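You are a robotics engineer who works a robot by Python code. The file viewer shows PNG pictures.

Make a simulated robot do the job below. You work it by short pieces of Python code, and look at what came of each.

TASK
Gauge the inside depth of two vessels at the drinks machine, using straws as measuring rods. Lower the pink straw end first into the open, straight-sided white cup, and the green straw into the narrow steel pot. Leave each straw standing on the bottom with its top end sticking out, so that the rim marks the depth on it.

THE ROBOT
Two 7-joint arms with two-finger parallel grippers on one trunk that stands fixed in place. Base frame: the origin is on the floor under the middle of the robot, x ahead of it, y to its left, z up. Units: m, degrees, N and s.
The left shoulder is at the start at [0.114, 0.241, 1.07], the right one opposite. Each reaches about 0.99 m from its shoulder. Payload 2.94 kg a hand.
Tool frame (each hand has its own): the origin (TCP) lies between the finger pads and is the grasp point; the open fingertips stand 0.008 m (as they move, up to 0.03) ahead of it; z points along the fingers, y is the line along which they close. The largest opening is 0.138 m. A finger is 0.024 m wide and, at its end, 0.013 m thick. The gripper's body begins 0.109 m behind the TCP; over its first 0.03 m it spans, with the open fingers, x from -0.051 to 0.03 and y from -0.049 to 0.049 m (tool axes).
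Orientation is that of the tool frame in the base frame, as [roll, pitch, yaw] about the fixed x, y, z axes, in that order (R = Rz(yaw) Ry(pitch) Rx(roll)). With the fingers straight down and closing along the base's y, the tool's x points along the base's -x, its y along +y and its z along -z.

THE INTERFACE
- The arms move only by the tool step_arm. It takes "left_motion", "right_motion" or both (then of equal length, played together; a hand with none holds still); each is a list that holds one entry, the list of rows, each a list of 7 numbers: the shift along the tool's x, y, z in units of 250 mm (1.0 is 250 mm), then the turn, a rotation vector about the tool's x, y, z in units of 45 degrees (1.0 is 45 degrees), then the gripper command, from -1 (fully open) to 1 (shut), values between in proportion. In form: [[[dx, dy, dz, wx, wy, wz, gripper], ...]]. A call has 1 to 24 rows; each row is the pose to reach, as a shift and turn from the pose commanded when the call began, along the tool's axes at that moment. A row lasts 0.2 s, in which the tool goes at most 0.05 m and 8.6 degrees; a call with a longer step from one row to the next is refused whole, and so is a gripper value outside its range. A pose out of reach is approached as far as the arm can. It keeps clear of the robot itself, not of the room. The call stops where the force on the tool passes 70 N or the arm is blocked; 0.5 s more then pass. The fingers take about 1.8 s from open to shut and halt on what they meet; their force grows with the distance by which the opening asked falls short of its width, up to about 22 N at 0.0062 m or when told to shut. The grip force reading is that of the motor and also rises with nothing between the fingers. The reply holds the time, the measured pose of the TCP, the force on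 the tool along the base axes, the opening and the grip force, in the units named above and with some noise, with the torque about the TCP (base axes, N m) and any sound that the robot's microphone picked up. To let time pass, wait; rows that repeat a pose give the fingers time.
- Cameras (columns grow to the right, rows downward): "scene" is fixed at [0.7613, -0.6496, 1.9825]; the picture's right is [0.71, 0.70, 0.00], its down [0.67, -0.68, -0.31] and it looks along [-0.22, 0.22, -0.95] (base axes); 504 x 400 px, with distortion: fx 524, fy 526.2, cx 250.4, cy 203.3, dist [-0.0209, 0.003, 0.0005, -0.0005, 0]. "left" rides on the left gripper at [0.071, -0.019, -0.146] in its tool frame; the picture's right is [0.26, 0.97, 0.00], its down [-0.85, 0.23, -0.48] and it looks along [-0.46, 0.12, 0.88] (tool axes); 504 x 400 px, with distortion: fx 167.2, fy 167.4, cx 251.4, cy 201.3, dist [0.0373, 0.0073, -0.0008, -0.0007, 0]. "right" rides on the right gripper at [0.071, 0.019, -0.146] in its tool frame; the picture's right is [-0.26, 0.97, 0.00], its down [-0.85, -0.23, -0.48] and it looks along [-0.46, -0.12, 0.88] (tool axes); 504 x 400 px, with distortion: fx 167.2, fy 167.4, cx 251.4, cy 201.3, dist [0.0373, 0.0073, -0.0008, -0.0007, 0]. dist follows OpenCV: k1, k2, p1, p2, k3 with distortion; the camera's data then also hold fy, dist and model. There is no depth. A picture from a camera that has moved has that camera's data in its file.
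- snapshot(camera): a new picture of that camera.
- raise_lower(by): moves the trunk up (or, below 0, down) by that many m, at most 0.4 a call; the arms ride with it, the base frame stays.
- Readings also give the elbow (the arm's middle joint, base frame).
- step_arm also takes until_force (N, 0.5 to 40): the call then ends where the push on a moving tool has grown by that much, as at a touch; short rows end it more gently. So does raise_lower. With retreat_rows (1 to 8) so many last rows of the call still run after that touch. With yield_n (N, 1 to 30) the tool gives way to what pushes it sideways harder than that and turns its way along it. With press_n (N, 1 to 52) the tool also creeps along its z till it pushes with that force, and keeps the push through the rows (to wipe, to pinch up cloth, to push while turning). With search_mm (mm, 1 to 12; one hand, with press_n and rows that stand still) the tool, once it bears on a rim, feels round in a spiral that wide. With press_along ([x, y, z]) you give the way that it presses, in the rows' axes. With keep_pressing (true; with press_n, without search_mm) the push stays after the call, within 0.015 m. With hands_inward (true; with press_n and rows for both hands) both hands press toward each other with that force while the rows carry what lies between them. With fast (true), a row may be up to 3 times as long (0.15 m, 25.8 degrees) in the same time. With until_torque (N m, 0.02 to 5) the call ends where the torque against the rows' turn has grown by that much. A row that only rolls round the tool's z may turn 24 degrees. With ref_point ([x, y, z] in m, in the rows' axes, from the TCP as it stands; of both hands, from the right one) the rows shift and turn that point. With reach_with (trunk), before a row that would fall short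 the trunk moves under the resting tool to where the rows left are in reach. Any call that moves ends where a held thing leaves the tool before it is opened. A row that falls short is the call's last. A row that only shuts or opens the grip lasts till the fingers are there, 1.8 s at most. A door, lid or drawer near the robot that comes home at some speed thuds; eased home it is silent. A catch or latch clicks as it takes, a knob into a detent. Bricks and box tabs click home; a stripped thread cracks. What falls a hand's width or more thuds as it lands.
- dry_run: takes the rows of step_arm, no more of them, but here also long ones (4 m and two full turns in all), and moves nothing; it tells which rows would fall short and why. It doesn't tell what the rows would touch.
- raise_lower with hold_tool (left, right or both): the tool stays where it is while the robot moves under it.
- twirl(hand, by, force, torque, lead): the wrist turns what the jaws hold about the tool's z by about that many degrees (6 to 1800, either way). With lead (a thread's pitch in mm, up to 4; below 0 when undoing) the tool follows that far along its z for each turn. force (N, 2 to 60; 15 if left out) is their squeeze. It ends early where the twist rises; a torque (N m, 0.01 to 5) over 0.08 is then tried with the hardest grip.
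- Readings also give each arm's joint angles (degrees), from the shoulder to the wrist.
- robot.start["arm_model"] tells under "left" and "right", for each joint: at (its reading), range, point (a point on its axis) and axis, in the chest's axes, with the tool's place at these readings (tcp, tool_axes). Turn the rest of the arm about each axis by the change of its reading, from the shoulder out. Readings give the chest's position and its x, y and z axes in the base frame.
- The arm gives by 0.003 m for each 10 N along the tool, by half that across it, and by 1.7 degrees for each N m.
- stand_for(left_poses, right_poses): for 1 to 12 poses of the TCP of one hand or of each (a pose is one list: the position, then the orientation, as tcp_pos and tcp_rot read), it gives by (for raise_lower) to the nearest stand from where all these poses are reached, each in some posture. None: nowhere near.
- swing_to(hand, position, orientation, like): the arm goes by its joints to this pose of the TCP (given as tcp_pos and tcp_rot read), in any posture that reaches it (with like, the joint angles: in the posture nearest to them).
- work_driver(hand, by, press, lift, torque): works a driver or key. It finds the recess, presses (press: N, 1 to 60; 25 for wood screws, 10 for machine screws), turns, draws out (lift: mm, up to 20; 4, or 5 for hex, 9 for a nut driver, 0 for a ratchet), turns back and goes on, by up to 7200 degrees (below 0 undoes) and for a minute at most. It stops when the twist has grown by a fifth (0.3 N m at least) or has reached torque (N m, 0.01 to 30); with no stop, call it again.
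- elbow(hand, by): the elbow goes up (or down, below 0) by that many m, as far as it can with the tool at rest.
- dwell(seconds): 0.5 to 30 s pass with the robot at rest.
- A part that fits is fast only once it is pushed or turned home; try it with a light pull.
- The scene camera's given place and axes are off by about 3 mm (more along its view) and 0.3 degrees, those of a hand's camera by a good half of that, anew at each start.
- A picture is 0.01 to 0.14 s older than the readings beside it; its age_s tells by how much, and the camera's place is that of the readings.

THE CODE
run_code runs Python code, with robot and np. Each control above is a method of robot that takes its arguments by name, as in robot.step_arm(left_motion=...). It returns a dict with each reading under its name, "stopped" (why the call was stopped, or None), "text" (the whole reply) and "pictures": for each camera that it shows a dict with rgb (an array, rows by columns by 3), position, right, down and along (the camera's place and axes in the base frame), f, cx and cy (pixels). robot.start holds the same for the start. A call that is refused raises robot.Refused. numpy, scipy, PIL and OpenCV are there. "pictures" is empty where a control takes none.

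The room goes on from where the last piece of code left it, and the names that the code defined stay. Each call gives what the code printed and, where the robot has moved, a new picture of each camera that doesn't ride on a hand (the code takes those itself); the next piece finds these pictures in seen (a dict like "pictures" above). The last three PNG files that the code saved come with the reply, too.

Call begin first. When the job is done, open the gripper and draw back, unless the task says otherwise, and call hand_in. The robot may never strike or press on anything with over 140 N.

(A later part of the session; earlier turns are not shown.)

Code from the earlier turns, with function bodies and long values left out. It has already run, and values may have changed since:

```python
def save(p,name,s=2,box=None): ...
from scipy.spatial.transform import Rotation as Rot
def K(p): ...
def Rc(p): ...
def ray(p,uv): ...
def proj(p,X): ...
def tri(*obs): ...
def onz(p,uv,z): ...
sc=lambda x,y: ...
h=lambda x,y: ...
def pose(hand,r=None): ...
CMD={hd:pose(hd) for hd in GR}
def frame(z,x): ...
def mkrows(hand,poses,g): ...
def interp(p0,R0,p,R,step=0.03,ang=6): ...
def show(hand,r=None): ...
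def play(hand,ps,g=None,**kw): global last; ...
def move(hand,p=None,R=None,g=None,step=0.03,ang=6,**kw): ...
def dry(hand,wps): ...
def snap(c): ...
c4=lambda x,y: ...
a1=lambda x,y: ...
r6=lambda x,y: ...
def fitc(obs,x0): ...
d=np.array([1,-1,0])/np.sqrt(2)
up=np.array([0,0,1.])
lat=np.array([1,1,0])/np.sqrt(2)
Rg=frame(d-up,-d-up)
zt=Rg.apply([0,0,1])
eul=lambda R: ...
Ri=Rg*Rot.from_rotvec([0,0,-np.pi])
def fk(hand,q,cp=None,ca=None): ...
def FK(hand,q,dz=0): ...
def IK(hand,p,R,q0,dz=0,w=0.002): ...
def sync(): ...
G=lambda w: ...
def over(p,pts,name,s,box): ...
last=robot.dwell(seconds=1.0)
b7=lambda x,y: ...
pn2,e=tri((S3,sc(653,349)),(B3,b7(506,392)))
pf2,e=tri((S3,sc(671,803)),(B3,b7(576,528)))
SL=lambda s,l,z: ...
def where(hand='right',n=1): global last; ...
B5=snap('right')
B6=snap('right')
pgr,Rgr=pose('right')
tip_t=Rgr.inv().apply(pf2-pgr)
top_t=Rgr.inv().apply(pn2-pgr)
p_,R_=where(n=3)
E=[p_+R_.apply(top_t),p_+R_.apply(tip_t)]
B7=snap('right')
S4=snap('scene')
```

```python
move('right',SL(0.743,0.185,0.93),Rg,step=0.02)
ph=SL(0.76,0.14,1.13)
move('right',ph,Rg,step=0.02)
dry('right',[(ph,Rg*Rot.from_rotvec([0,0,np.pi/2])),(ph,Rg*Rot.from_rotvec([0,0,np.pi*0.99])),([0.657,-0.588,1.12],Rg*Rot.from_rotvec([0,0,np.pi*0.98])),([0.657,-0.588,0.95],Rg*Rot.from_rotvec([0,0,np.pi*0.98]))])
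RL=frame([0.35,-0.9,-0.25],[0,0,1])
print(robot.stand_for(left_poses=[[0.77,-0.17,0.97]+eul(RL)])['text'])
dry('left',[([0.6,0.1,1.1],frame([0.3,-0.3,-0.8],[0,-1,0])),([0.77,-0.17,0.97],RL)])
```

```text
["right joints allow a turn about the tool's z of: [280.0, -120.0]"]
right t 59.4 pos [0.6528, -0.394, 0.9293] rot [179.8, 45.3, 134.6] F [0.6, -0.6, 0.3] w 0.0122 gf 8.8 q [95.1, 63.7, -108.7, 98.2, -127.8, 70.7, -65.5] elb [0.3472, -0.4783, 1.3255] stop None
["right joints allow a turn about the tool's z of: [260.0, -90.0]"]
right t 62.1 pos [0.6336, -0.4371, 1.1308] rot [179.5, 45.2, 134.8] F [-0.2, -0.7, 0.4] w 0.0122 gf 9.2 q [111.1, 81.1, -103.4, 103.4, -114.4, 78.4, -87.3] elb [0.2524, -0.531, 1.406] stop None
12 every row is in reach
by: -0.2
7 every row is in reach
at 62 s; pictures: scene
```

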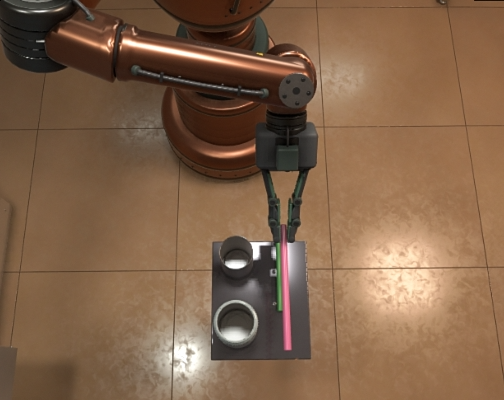

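```python
move('right',ph,Rg*Rot.from_rotvec([0,0,np.pi/2]),ang=6)
move('right',ph,Ri,ang=6)
move('left',[0.6,0.1,1.1],frame([0.3,-0.3,-0.8],[0,-1,0]))
move('left',[0.73,-0.13,0.99],RL)
p_,R_=where(n=2)
E=[p_+R_.apply(top_t),p_+R_.apply(tip_t)];print(E)
L1=snap('left');over(L1,E,'l.png',2.5,(0,0,504,400))
B7=snap('right');over(B7,E,'o.png',2.5,(0,0,504,400))
```

```text
["right joints allow a turn about the tool's z of: [170.0, -180.0]"]
right t 65.6 pos [0.6337, -0.4371, 1.1309] rot [134.6, -0.2, 44.8] F [-1.0, -0.4, 0.2] w 0.0122 gf 9.4 q [106.3, 81.9, -96.3, 103.6, -115.7, 81.4, 1.3] elb [0.2495, -0.5335, 1.3861] stop None
["right joints allow a turn about the tool's z of: [80.0, -270.0]"]
right t 68.9 pos [0.6322, -0.4386, 1.1299] rot [-179.5, -45.3, -45.6] F [0.5, 0.0, -0.2] w 0.0122 gf 8.8 q [97.9, 82.3, -85.5, 104.0, -118.3, 84.8, 89.7] elb [0.2547, -0.5439, 1.3661] stop None
["left joints allow a turn about the tool's z of: [330.0, -10.0]"]
left t 72.5 pos [0.5974, 0.0989, 1.1001] rot [-158.4, -18.3, -97.3] F [0.2, 0.3, -0.5] w 0.1377 gf 0.2 q [77.8, 62.5, -57.3, 122.3, 82.2, -73.4, 163.9] elb [0.343, 0.4925, 1.2653] stop None
["left joints allow a turn about the tool's z of: [320.0, -20.0]"]
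left t 75.0 pos [0.7292, -0.1306, 0.9905] rot [179.7, -75.7, -68.5] F [0.2, 0.3, -0.7] w 0.1377 gf 0.1 q [56.3, 27.0, -48.9, 83.7, 88.2, -26.8, 148.3] elb [0.3693, 0.343, 1.0509] stop None
s,lat,z 0.7572 0.137 1.1298 [-179.6  -45.3  -45.5] F [0.8, 0.1, -0.3] w 0.0122 8.8
[array([ 0.6484434 , -0.45421758,  1.13655893]), array([ 0.64986654, -0.45469833,  0.92586678])]
at 76 s; pictures: scene, l.png, o.png
```

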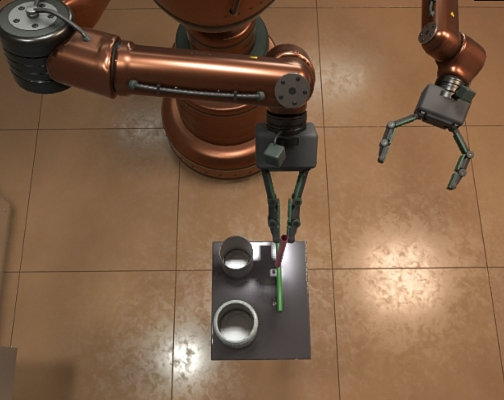

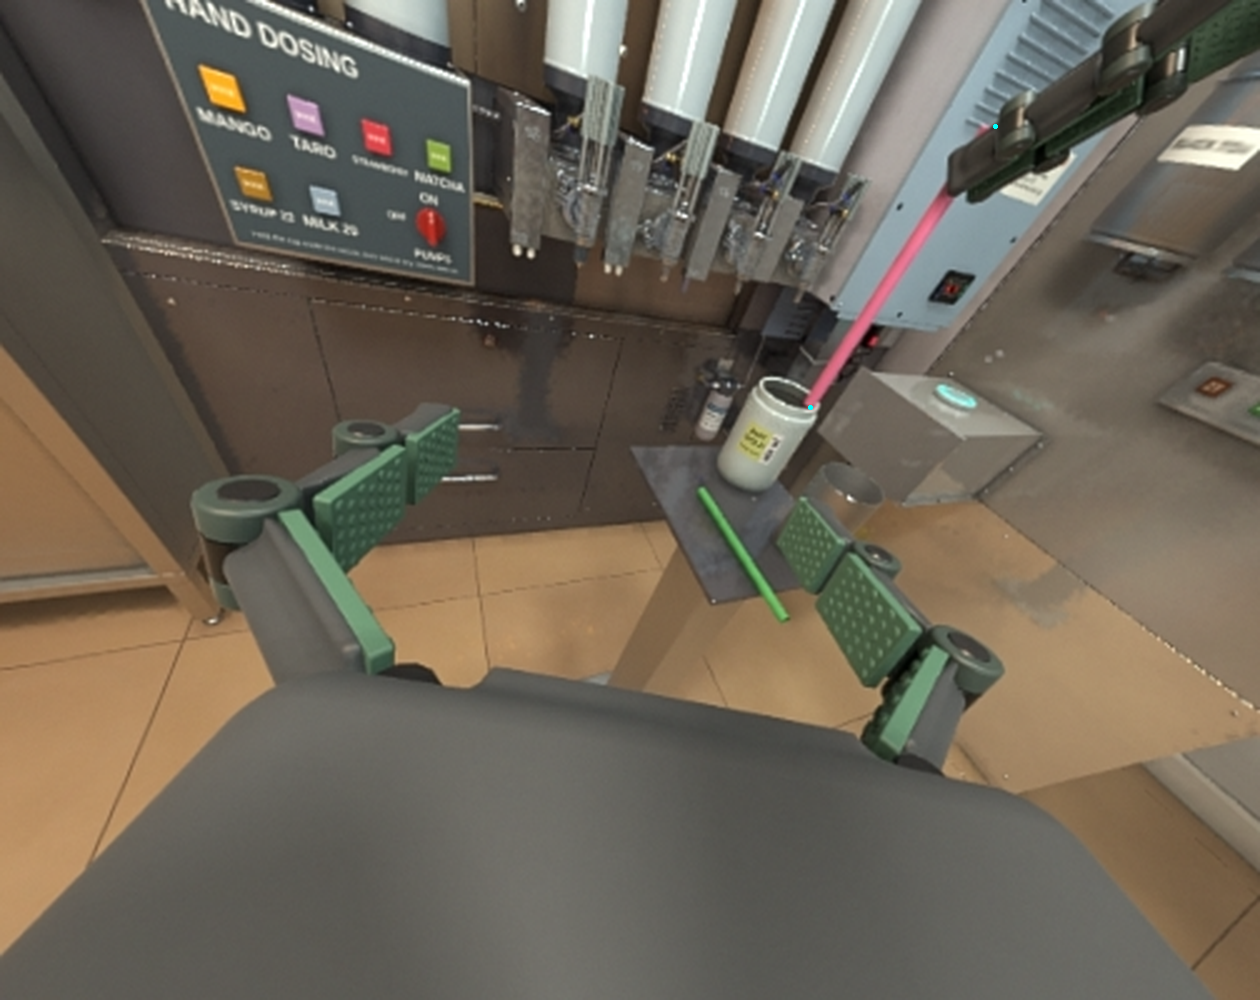

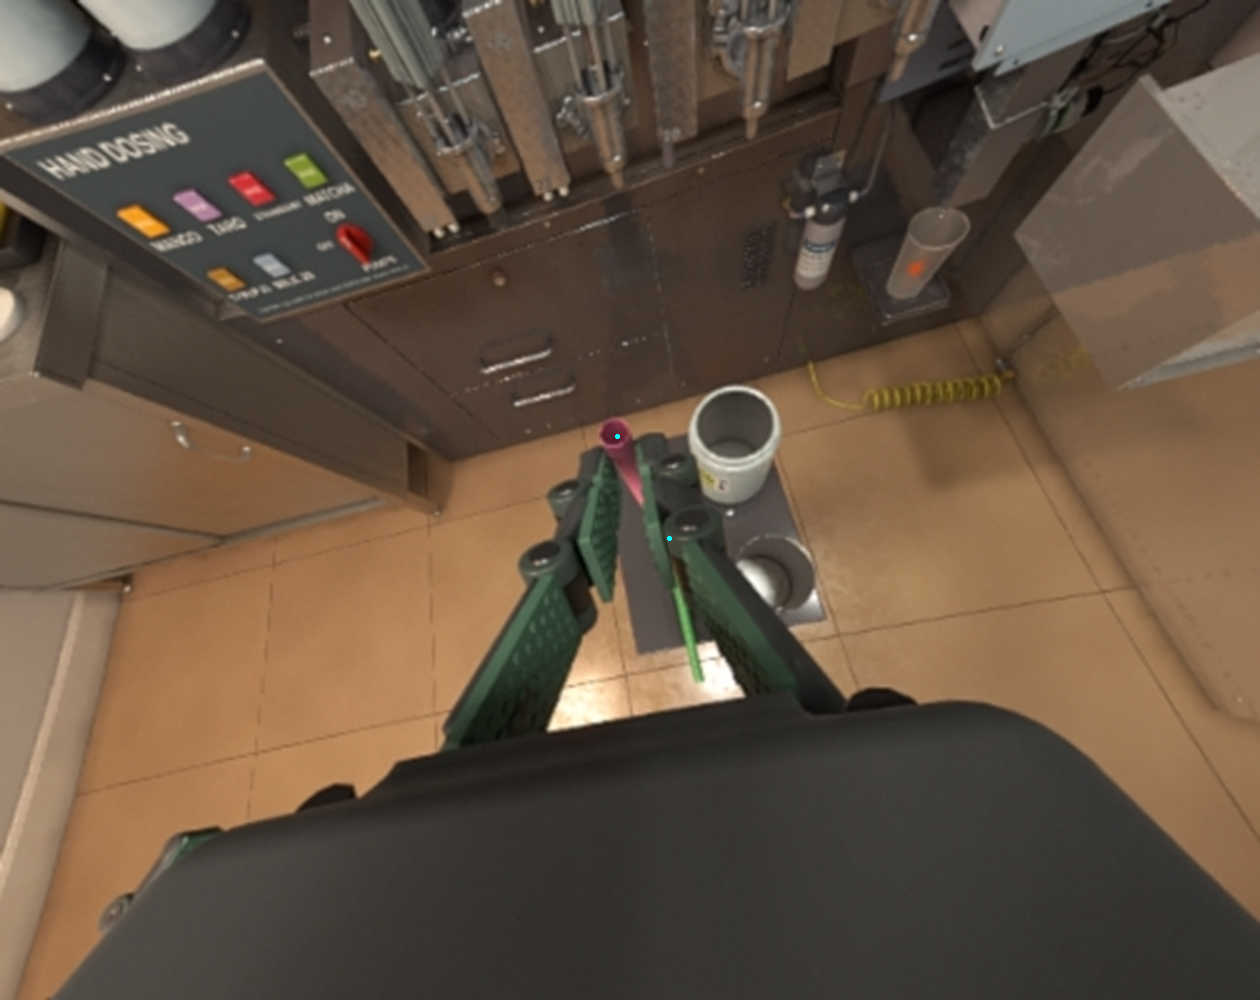

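```python
cupc=np.array([0.6658,-0.597,0.0]);potc=np.array([0.559,-0.4888,0.0])
def ring(c,z,r,n=16): return [np.array([c[0]+r*np.cos(a),c[1]+r*np.sin(a),z]) for a in np.linspace(0,2*np.pi,n,endpoint=False)]
RL2=frame([0.0,-0.95,-0.2],[0,0,1])
move('left',[0.70,-0.15,0.98],RL2)
CMD['right']=where(n=2)
ax=(tip_t-top_t)/np.linalg.norm(tip_t-top_t);print(Ri.apply(ax))
move('right',cupc+[0,0,0.915]-Ri.apply(tip_t),Ri,step=0.02)
def look(extra=[]):
    global L1,B7,S4,E
    p_,R_=where(n=2)
    E=[p_+R_.apply(top_t),p_+R_.apply(tip_t)];print('top',E[0].round(4),'tip',E[1].round(4))
    pts=E+ring(cupc,0.8774,0.0378)+ring(potc,0.8544,0.037)+extra
    L1=snap('left');over(L1,pts,'l.png',5,(170,50,350,260))
    B7=snap('right');over(B7,pts,'o.png',5,(170,130,350,310))
    S4=snap('scene');over(S4,pts,'s.png',5,(170,190,350,380))
    return p_,R_
CMD['right']=look()
```

```text
["left joints allow a turn about the tool's z of: [280.0, -80.0]"]
left t 77.3 pos [0.6979, -0.1517, 0.9802] rot [-179.6, -78.6, -90.6] F [-0.7, 0.6, -0.2] w 0.1377 gf 0.0 q [60.1, 16.9, -34.9, 60.2, 114.8, -57.4, 109.0] elb [0.3876, 0.2741, 1.0603] stop None
s,lat,z 0.7573 0.137 1.1296 [-179.6  -45.3  -45.5] F [-0.2, -0.6, 1.1] w 0.0122 9.4
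[-4.20246458e-04 -2.01755288e-03 -9.99997876e-01]
["right joints allow a turn about the tool's z of: [100.0, -250.0]"]
right t 80.5 pos [0.6496, -0.5781, 1.119] rot [-179.7, -45.1, -45.1] F [-0.3, 0.0, 0.0] w 0.0122 gf 9.7 q [93.1, 91.4, -88.1, 91.9, -116.4, 68.8, 73.1] elb [0.2, -0.5766, 1.3567] stop None
s,lat,z 0.8683 0.0506 1.1189 [-179.8  -45.1  -45. ] F [0.0, 0.1, -0.3] w 0.0122 8.7
top [ 0.6661 -0.5938  1.1257] tip [ 0.6666 -0.5941  0.915 ]
at 82 s; pictures: scene, l.png, o.png, s.png
```

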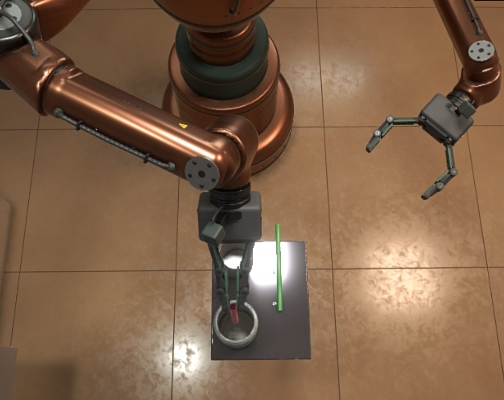

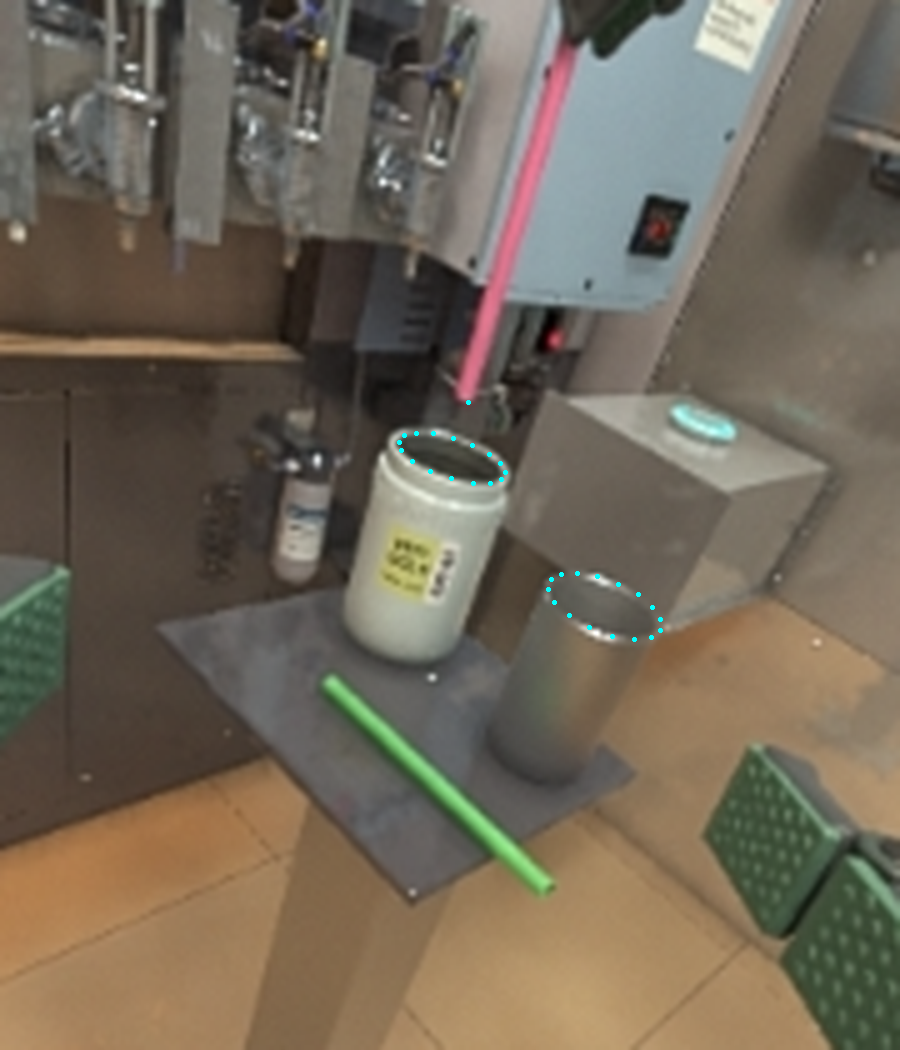

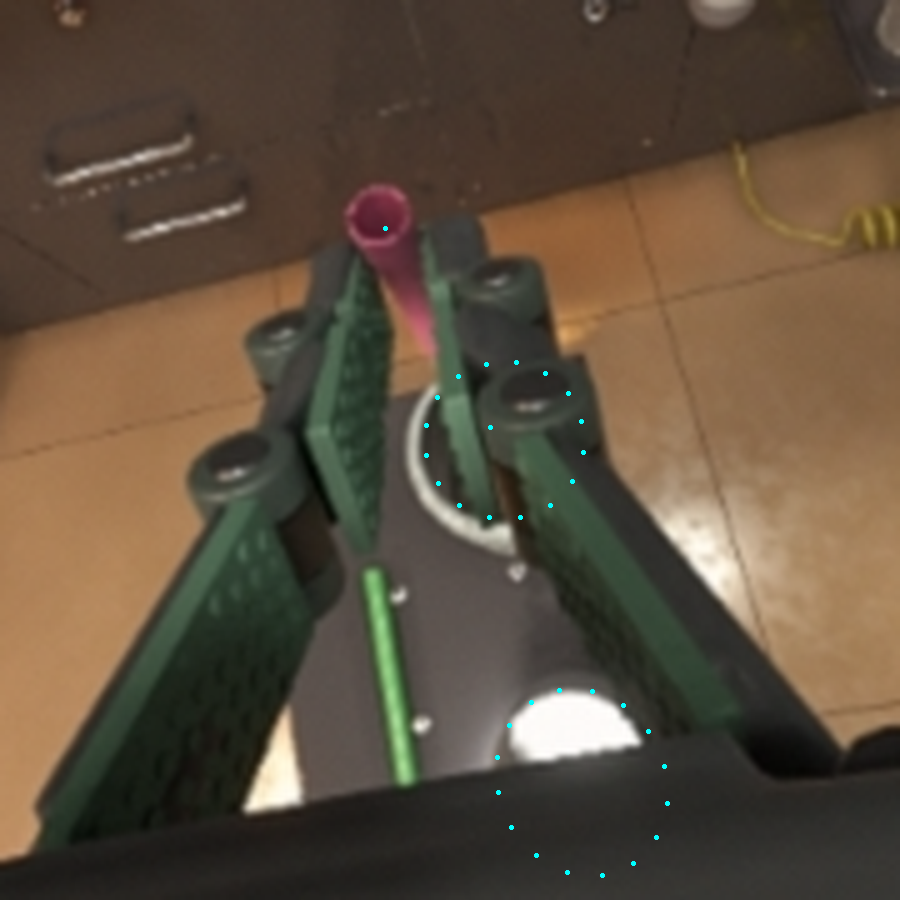

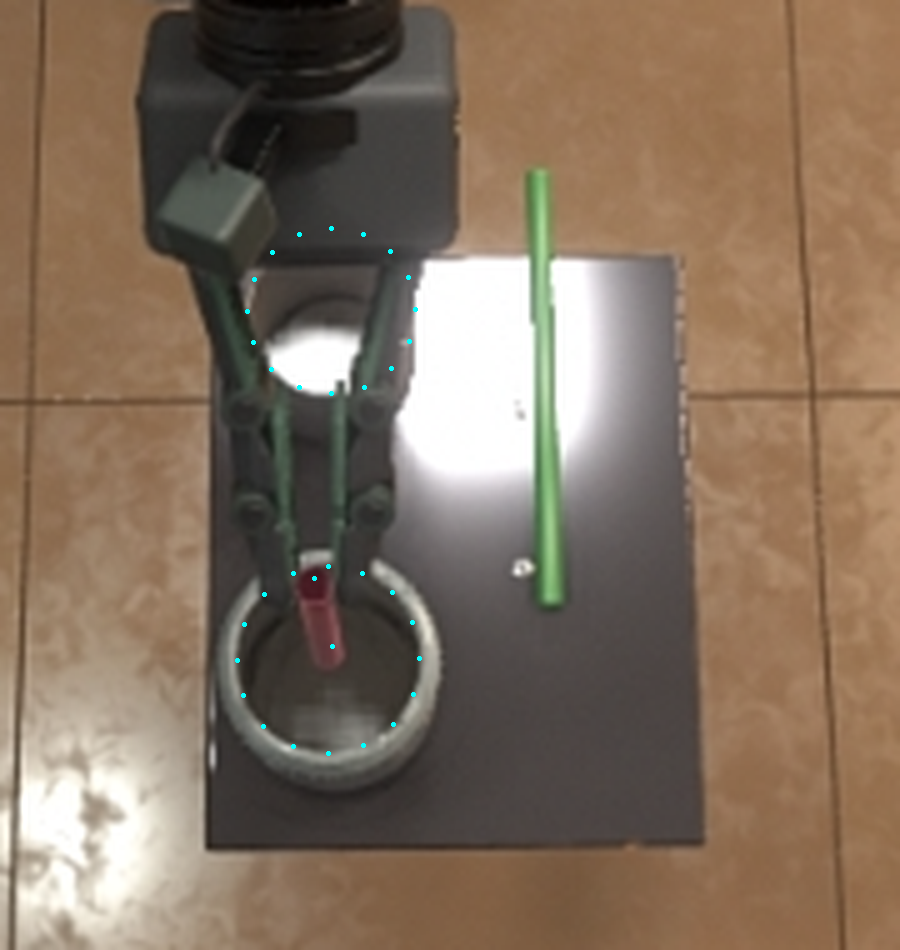

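```python
l5=lambda x,y:(170+x/5-.4,50+y/5-.4)
p_,R_=CMD['right']
X,e=tri((S4,sc(328,655)),(L1,l5(465,396)));print(X,e,R_.inv().apply(X-p_),tip_t)
X2,e=tri((S4,sc(315,585)),(B7,(170+378/5-.4,130+214/5-.4)));print(X2,e,R_.inv().apply(X2-p_),top_t)
tip_t=0.3*tip_t+0.7*R_.inv().apply(X-p_); top_t=0.3*top_t+0.7*R_.inv().apply(X2-p_)
ax=(tip_t-top_t)/np.linalg.norm(tip_t-top_t);tip_t=top_t+0.2107*ax
def Rlean(deg,dirn=d):
    want=-(up*np.cos(np.radians(deg))+dirn*np.sin(np.radians(deg)))
    a=Ri.apply(ax);v=np.cross(a,want);return Rot.from_rotvec(v/np.linalg.norm(v)*np.arcsin(np.linalg.norm(v)))*Ri
def tipto(x,R,**kw): return move('right',np.array(x)-R.apply(tip_t),R,**kw)
tipto(cupc+[0,0,0.85],Rlean(0),step=0.01,until_force=3)
tipto(cupc+0.003*d+[0,0,0.79],Rlean(4),step=0.01,until_force=3)
tipto(cupc+0.010*d+[0,0,0.762],Rlean(6),step=0.005,until_force=3)
CMD['right']=look()
```

```text
[ 0.66865092 -0.59796171  0.91704039] [0.0004, 0.0004] [-0.12374803  0.00120903  0.161859  ] [-1.28132853e-01 -5.61349804e-05  1.60378630e-01]
[ 0.66815434 -0.5952676   1.1274807 ] [0.0002, 0.0002] [ 0.02372267 -0.00086894  0.01172339] [ 0.02068419 -0.00041933  0.01122504]
["right joints allow a turn about the tool's z of: [90.0, -260.0]"]
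right t 84.8 pos [0.648, -0.5831, 1.0524] rot [-179.6, -44.7, -45.2] F [0.1, -0.7, 1.2] w 0.0122 gf 8.7 q [86.8, 89.6, -89.2, 92.4, -120.3, 63.7, 78.8] elb [0.2093, -0.5757, 1.3367] stop None
["right joints allow a turn about the tool's z of: [100.0, -250.0]"]
right t 87.8 pos [0.6628, -0.5953, 0.9928] rot [-179.7, -40.7, -45.4] F [-1.2, 0.3, 0.3] w 0.0122 gf 9.0 q [83.4, 85.5, -92.2, 84.6, -116.8, 57.4, 76.5] elb [0.2343, -0.5675, 1.3194] stop None
["right joints allow a turn about the tool's z of: [100.0, -250.0]"]
right t 90.4 pos [0.6706, -0.6039, 0.9669] rot [-179.8, -38.5, -45.3] F [-0.7, 0.1, -0.2] w 0.0122 gf 8.8 q [80.7, 83.0, -92.1, 79.3, -113.8, 54.6, 73.3] elb [0.2437, -0.5652, 1.3066] stop None
s,lat,z 0.9012 0.0472 0.9668 [-179.8  -38.5  -45.3] F [0.8, 0.6, 0.0] w 0.0122 9.1
top [ 0.6888 -0.6212  0.972 ] tip [ 0.6722 -0.6059  0.7625]
at 91 s; pictures: scene, l.png, o.png, s.png
```

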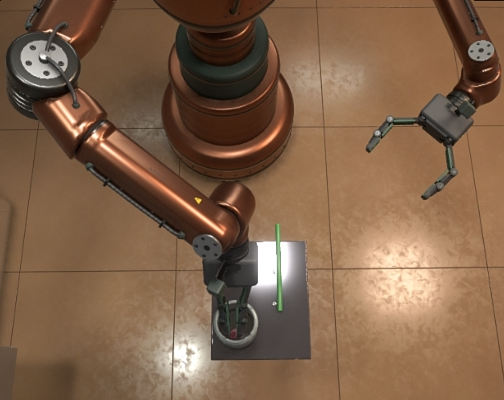

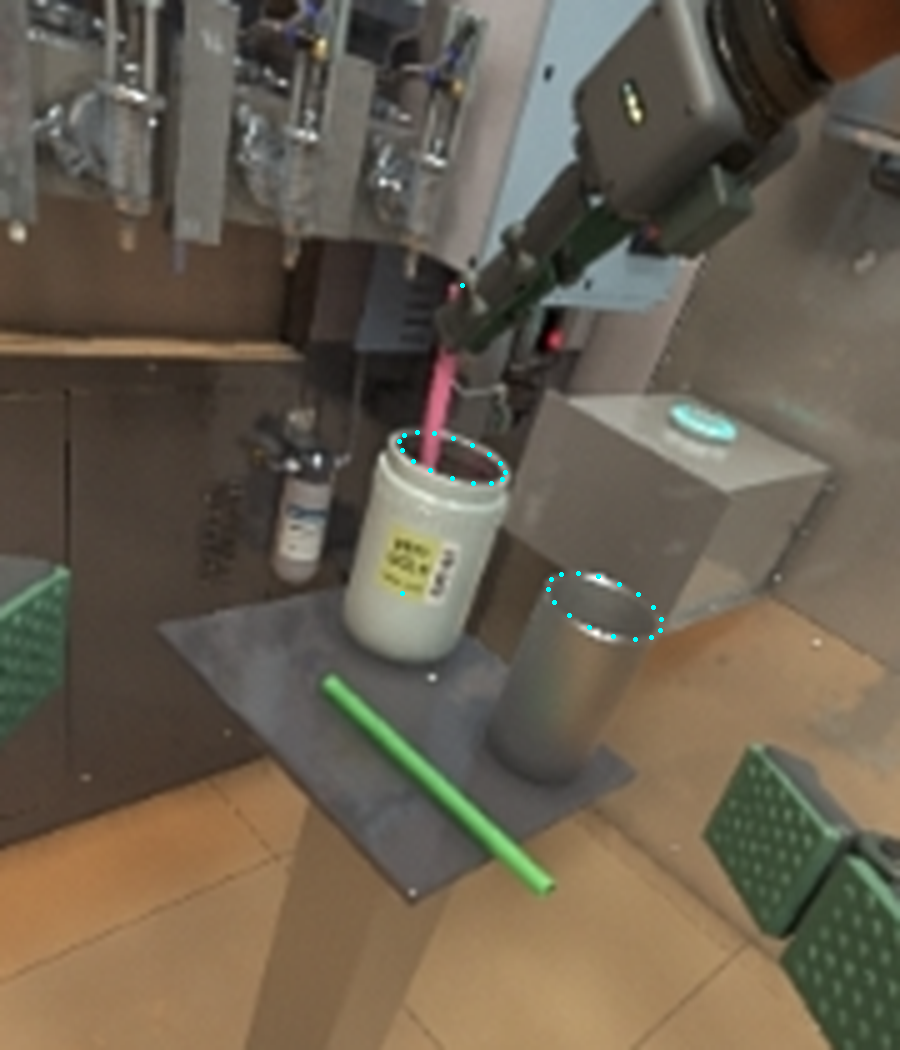

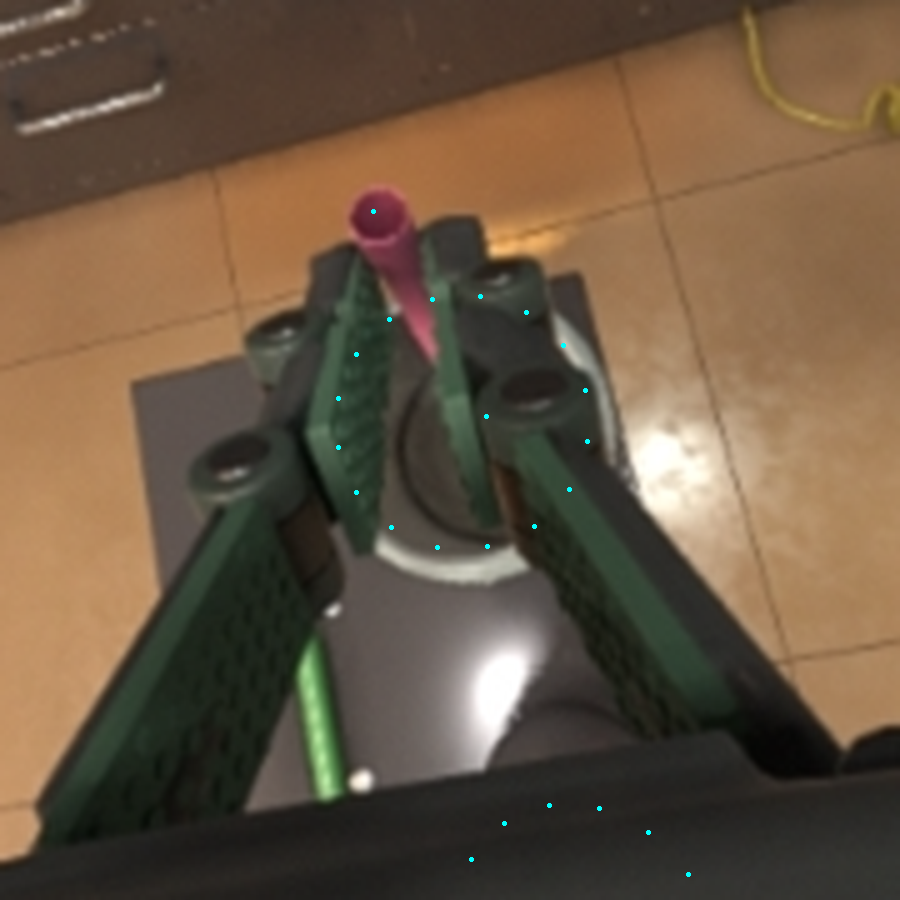

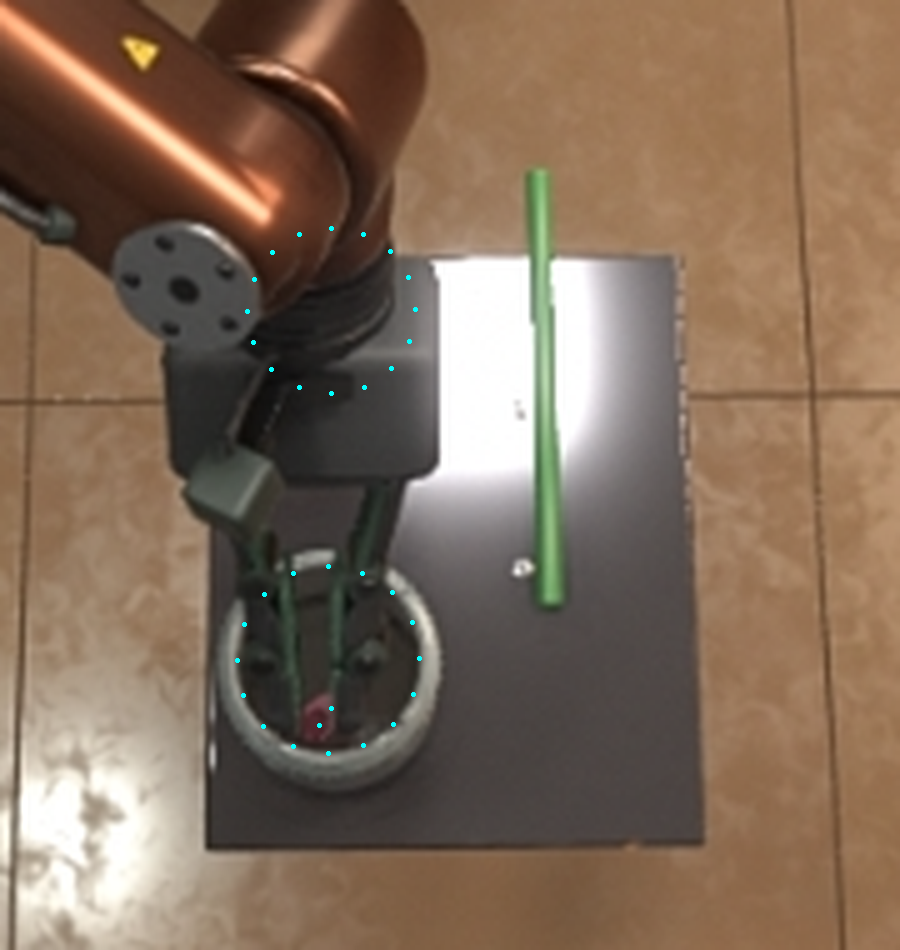

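```python
Rl=Rlean(6)
tipto(cupc+0.011*d+[0,0,0.752],Rl,step=0.002,until_force=2.5)
if not last['stopped']:
    tipto(cupc+0.011*d+[0,0,0.730],Rl,step=0.001,until_force=2.5)
look();
```

```text
["right joints allow a turn about the tool's z of: [100.0, -250.0]"]
right t 93.1 pos [0.6719, -0.6035, 0.9556] rot [-179.8, -38.5, -45.3] F [1.0, -0.3, -0.6] w 0.0122 gf 8.8 q [79.7, 82.1, -92.2, 78.8, -114.5, 53.8, 74.2] elb [0.2501, -0.562, 1.2987] stop None
["right joints allow a turn about the tool's z of: [100.0, -250.0]", "stopped in row 14 (right hand): the force on the tool changed by as much as was asked; the commanded pose now lies on the row's line, as far along as the tool got"]
!! short/stopped stopped in row 14 (right hand): the force on the tool changed by as much as was asked; the commanded pose now lies on the row's line, as far along as the tool got [ 0.00023029 -0.00078823  0.01195502]
right t 96.4 pos [0.6712, -0.6039, 0.9463] rot [-179.1, -38.5, -45.7] F [-0.1, 0.3, 1.0] w 0.0122 gf 8.6 q [78.7, 81.9, -92.0, 78.6, -114.9, 52.6, 74.9] elb [0.2471, -0.5691, 1.2952] stop stopped in row 14 (right hand): the force on the tool changed by as much as was asked; the commanded pose now lies on the row's line, as far along as the tool got
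s,lat,z 0.9017 0.0476 0.9464 [-179.1  -38.5  -45.7] F [1.0, 0.4, 0.3] w 0.0122 9.1
top [ 0.6895 -0.6212  0.9516] tip [ 0.6743 -0.6046  0.7421]
at 97 s; pictures: scene, l.png, o.png, s.png
```

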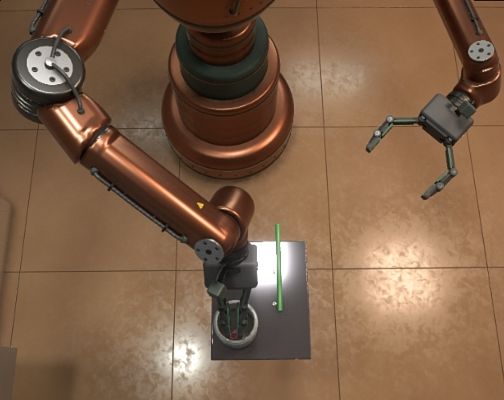

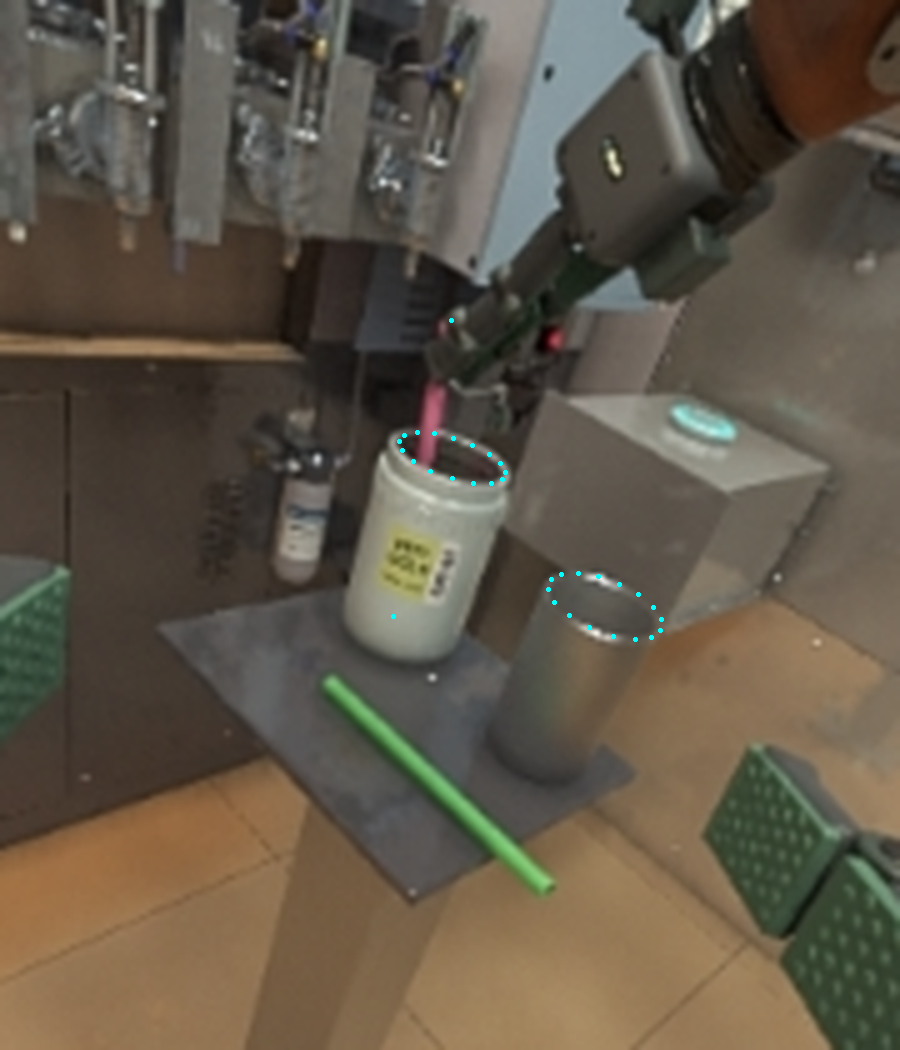

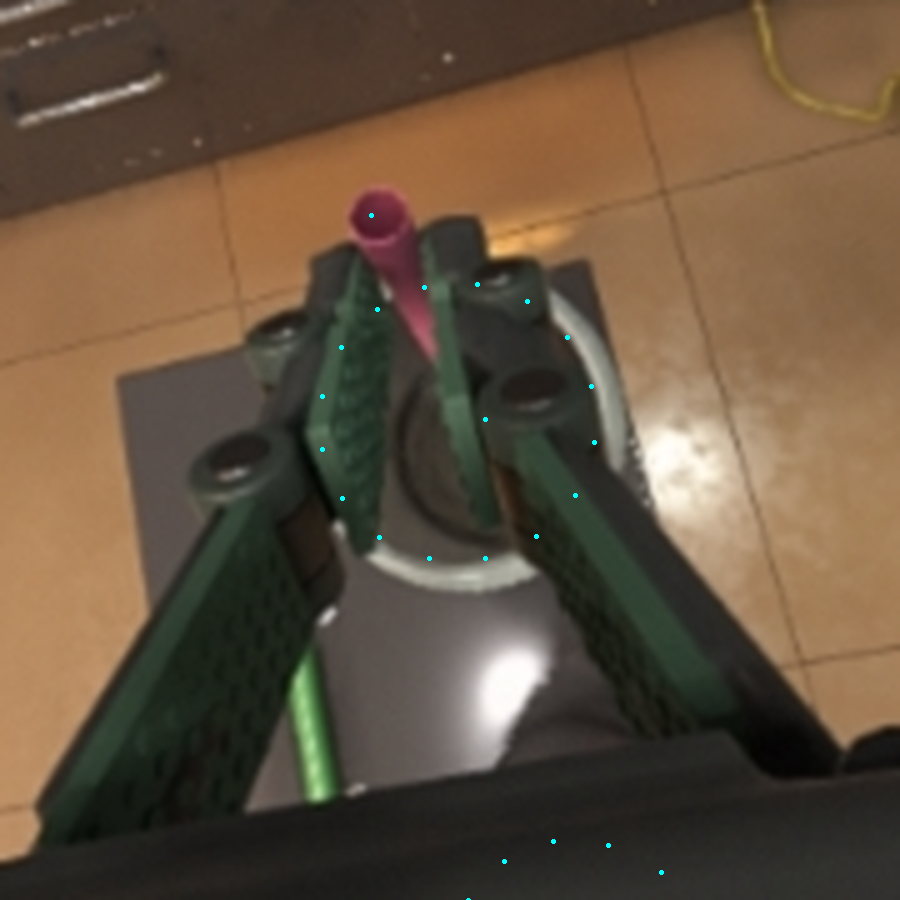

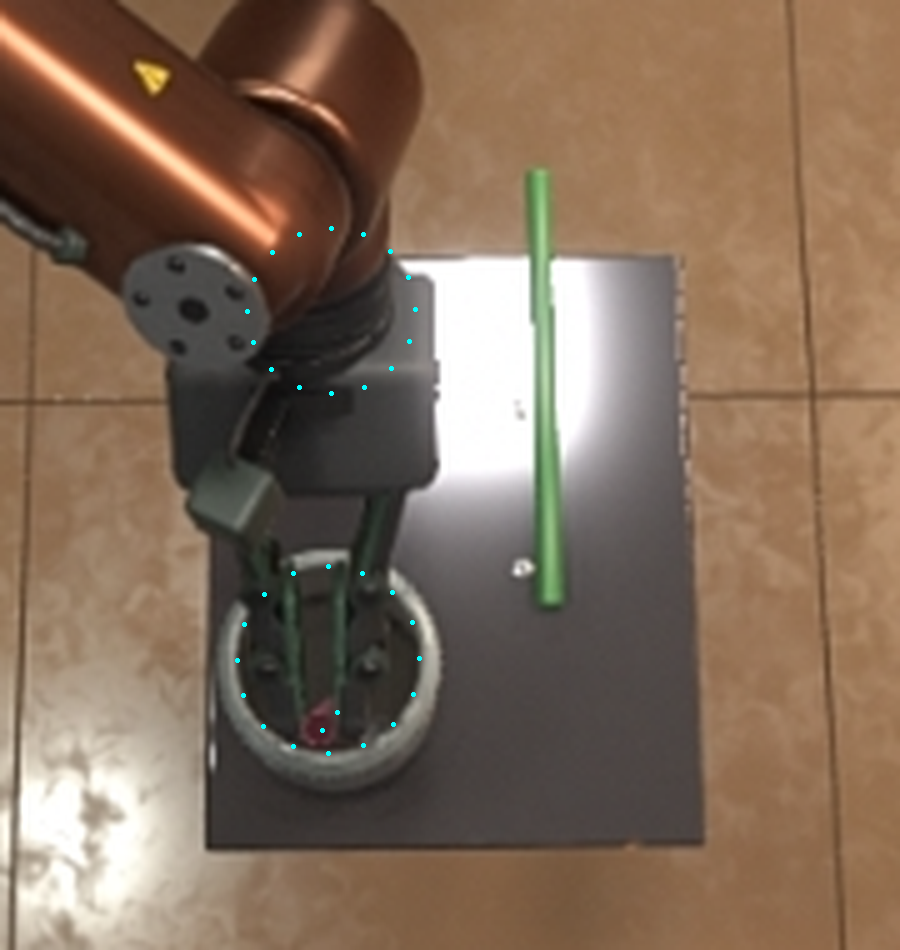

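```python
move('right',g=G(0.016))
last=robot.dwell(seconds=1)
move('right',g=G(0.03))
look();
```

```text
["right joints allow a turn about the tool's z of: [100.0, -250.0]"]
right t 98.0 pos [0.6711, -0.6036, 0.9458] rot [-179.1, -38.3, -45.7] F [-0.5, 0.1, 0.3] w 0.0163 gf 0.1 q [78.6, 81.9, -92.0, 78.6, -114.9, 52.6, 74.9] elb [0.2495, -0.5666, 1.2967] stop None
["right joints allow a turn about the tool's z of: [100.0, -250.0]"]
right t 99.6 pos [0.6706, -0.6046, 0.9464] rot [-179.1, -38.3, -45.7] F [0.3, 0.5, 0.6] w 0.0304 gf 0.1 q [78.6, 81.9, -92.0, 78.4, -114.7, 52.6, 74.7] elb [0.2495, -0.5666, 1.2967] stop None
s,lat,z 0.9016 0.0467 0.9463 [-179.1  -38.3  -45.7] F [0.1, 1.1, -0.1] w 0.0304 0.1
top [ 0.6888 -0.6218  0.9514] tip [ 0.6731 -0.6046  0.7419]
at 101 s; pictures: scene, l.png, o.png, s.png
```

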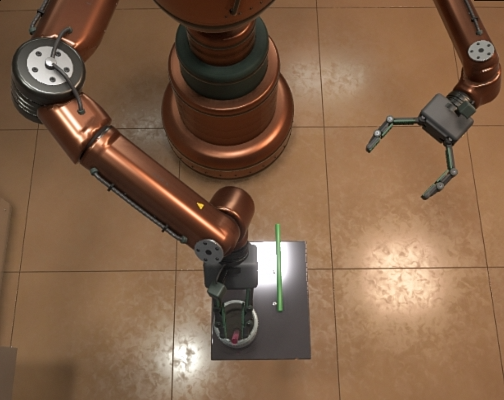

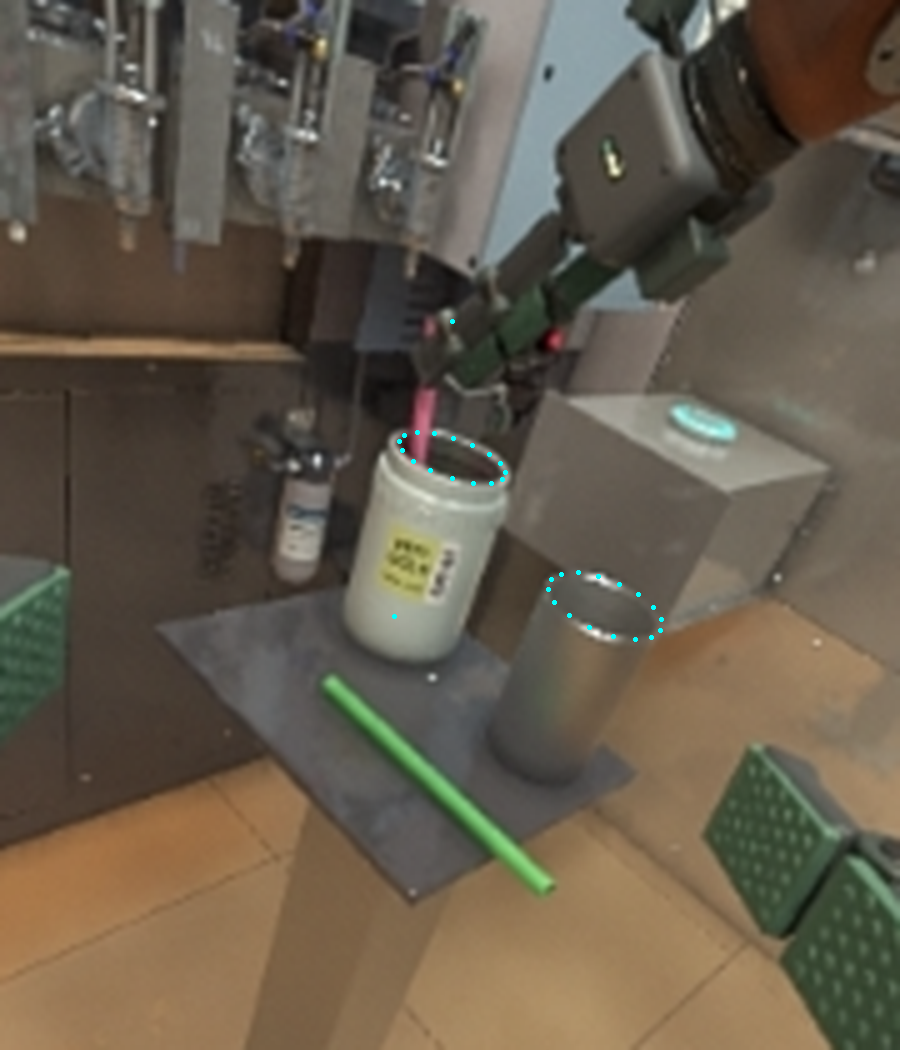

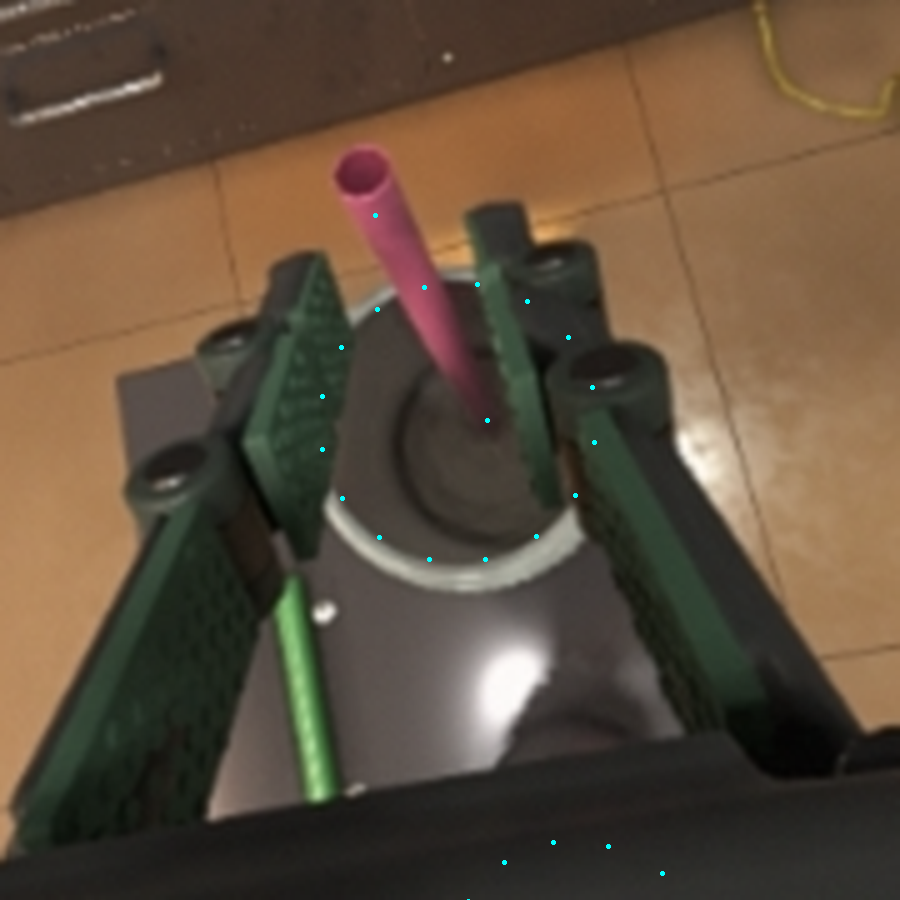

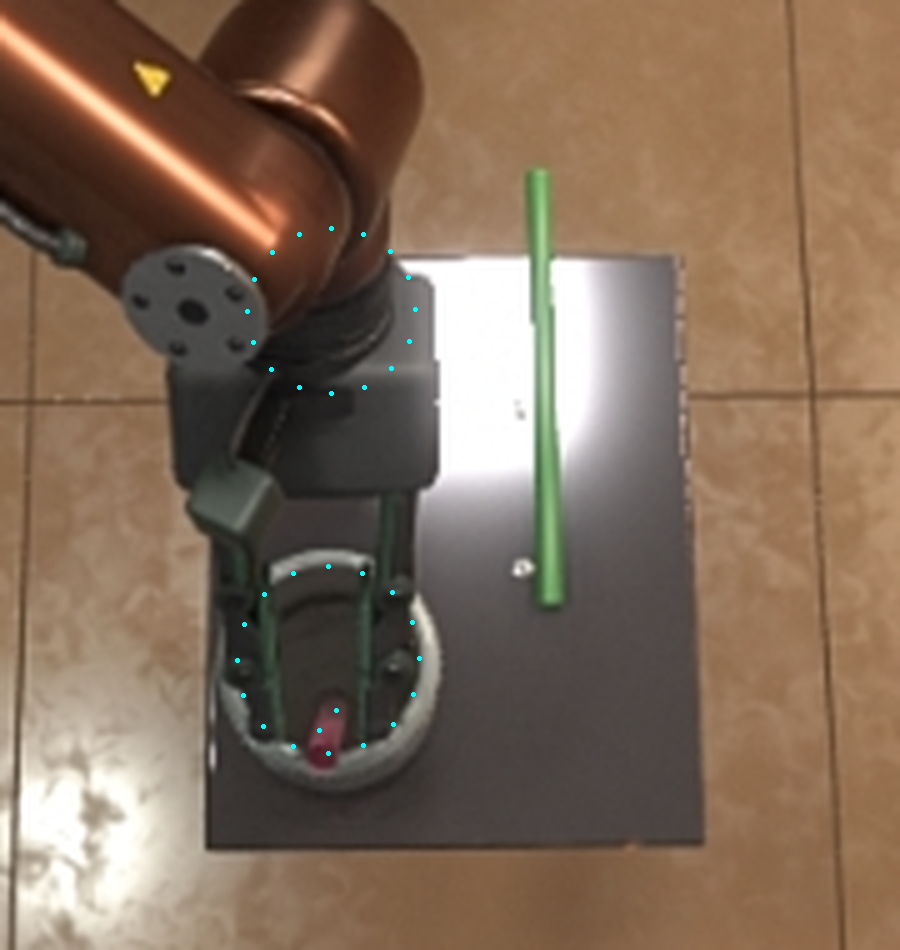

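```python
p_,R_=CMD['right']
move('right',p_-0.08*R_.apply([0,0,1]),step=0.01)
ph2=SL(0.70,0.14,1.06)
move('right',ph2,Ri,g=G(0.036))
move('right',ph2,Rg*Rot.from_rotvec([0,0,np.pi/2]),ang=8)
move('right',ph2,Rg,ang=8)
gn=np.array([0.5615,-0.3517,0.7395]); gf=np.array([0.7112,-0.5005,0.7400])
pgg=gn+0.017*d-0.014*zt
move('right',pgg-0.07*zt+0.07*up,Rg)
CMD['right']=where(n=2)
move('right',pgg-0.06*zt,Rg,step=0.02)
CMD['right']=where(n=2)
B1=snap('right');over(B1,[gn,gf],'o.png',7,(190,140,320,270))
S4=snap('scene');over(S4,[gn,gf],'s.png',5,(170,190,350,380))
L1=snap('left');over(L1,[gn,gf],'l.png',5,(170,50,350,260))
```

```text
["right joints allow a turn about the tool's z of: [90.0, -250.0]"]
right t 102.8 pos [0.6332, -0.5681, 1.0091] rot [-179.1, -38.5, -45.7] F [-0.8, 0.1, 1.2] w 0.0304 gf 0.2 q [83.6, 88.8, -89.3, 91.8, -115.4, 61.9, 77.9] elb [0.2141, -0.5789, 1.3273] stop None
["right joints allow a turn about the tool's z of: [70.0, -290.0]"]
right t 104.8 pos [0.5916, -0.3967, 1.0579] rot [180.0, -45.3, -44.8] F [0.4, 0.4, 0.1] w 0.0366 gf 0.1 q [92.1, 78.8, -86.5, 114.1, -123.8, 87.4, 103.1] elb [0.2719, -0.5412, 1.3438] stop None
["right joints allow a turn about the tool's z of: [160.0, -200.0]"]
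right t 107.8 pos [0.5936, -0.3954, 1.0586] rot [135.1, 0.4, 45.1] F [-0.3, -0.4, 0.2] w 0.0366 gf 0.0 q [102.7, 77.6, -99.6, 113.1, -120.4, 82.9, 15.7] elb [0.2747, -0.5255, 1.3757] stop None
["right joints allow a turn about the tool's z of: [250.0, -110.0]"]
right t 110.5 pos [0.5933, -0.3956, 1.0589] rot [-179.6, 45.0, 135.3] F [-0.2, -0.4, 0.3] w 0.0366 gf 0.0 q [111.8, 76.0, -111.2, 112.8, -117.9, 78.2, -71.3] elb [0.2797, -0.5068, 1.4049] stop None
["right joints allow a turn about the tool's z of: [250.0, -150.0]"]
right t 112.8 pos [0.5306, -0.3223, 0.8663] rot [-179.8, 45.0, 134.9] F [-0.4, -0.4, 0.1] w 0.0366 gf 0.1 q [92.3, 55.0, -113.4, 116.1, -133.9, 83.5, -40.6] elb [0.3794, -0.4372, 1.2936] stop None
s,lat,z 0.6031 0.1473 0.8663 [-180.    45.   134.9] F [0.1, 1.2, -0.7] w 0.0366 0.0
["right joints allow a turn about the tool's z of: [240.0, -150.0]"]
right t 115.3 pos [0.5374, -0.3251, 0.7929] rot [-179.8, 45.0, 135.5] F [0.4, -0.2, 0.2] w 0.0366 gf 0.0 q [85.3, 49.1, -115.6, 107.9, -139.5, 79.8, -37.8] elb [0.392, -0.4189, 1.2416] stop None
s,lat,z 0.61 0.15 0.7929 [-179.8   45.   135.5] F [-0.8, 0.4, -0.5] w 0.0366 0.1
at 116 s; pictures: scene, o.png, s.png, l.png
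```

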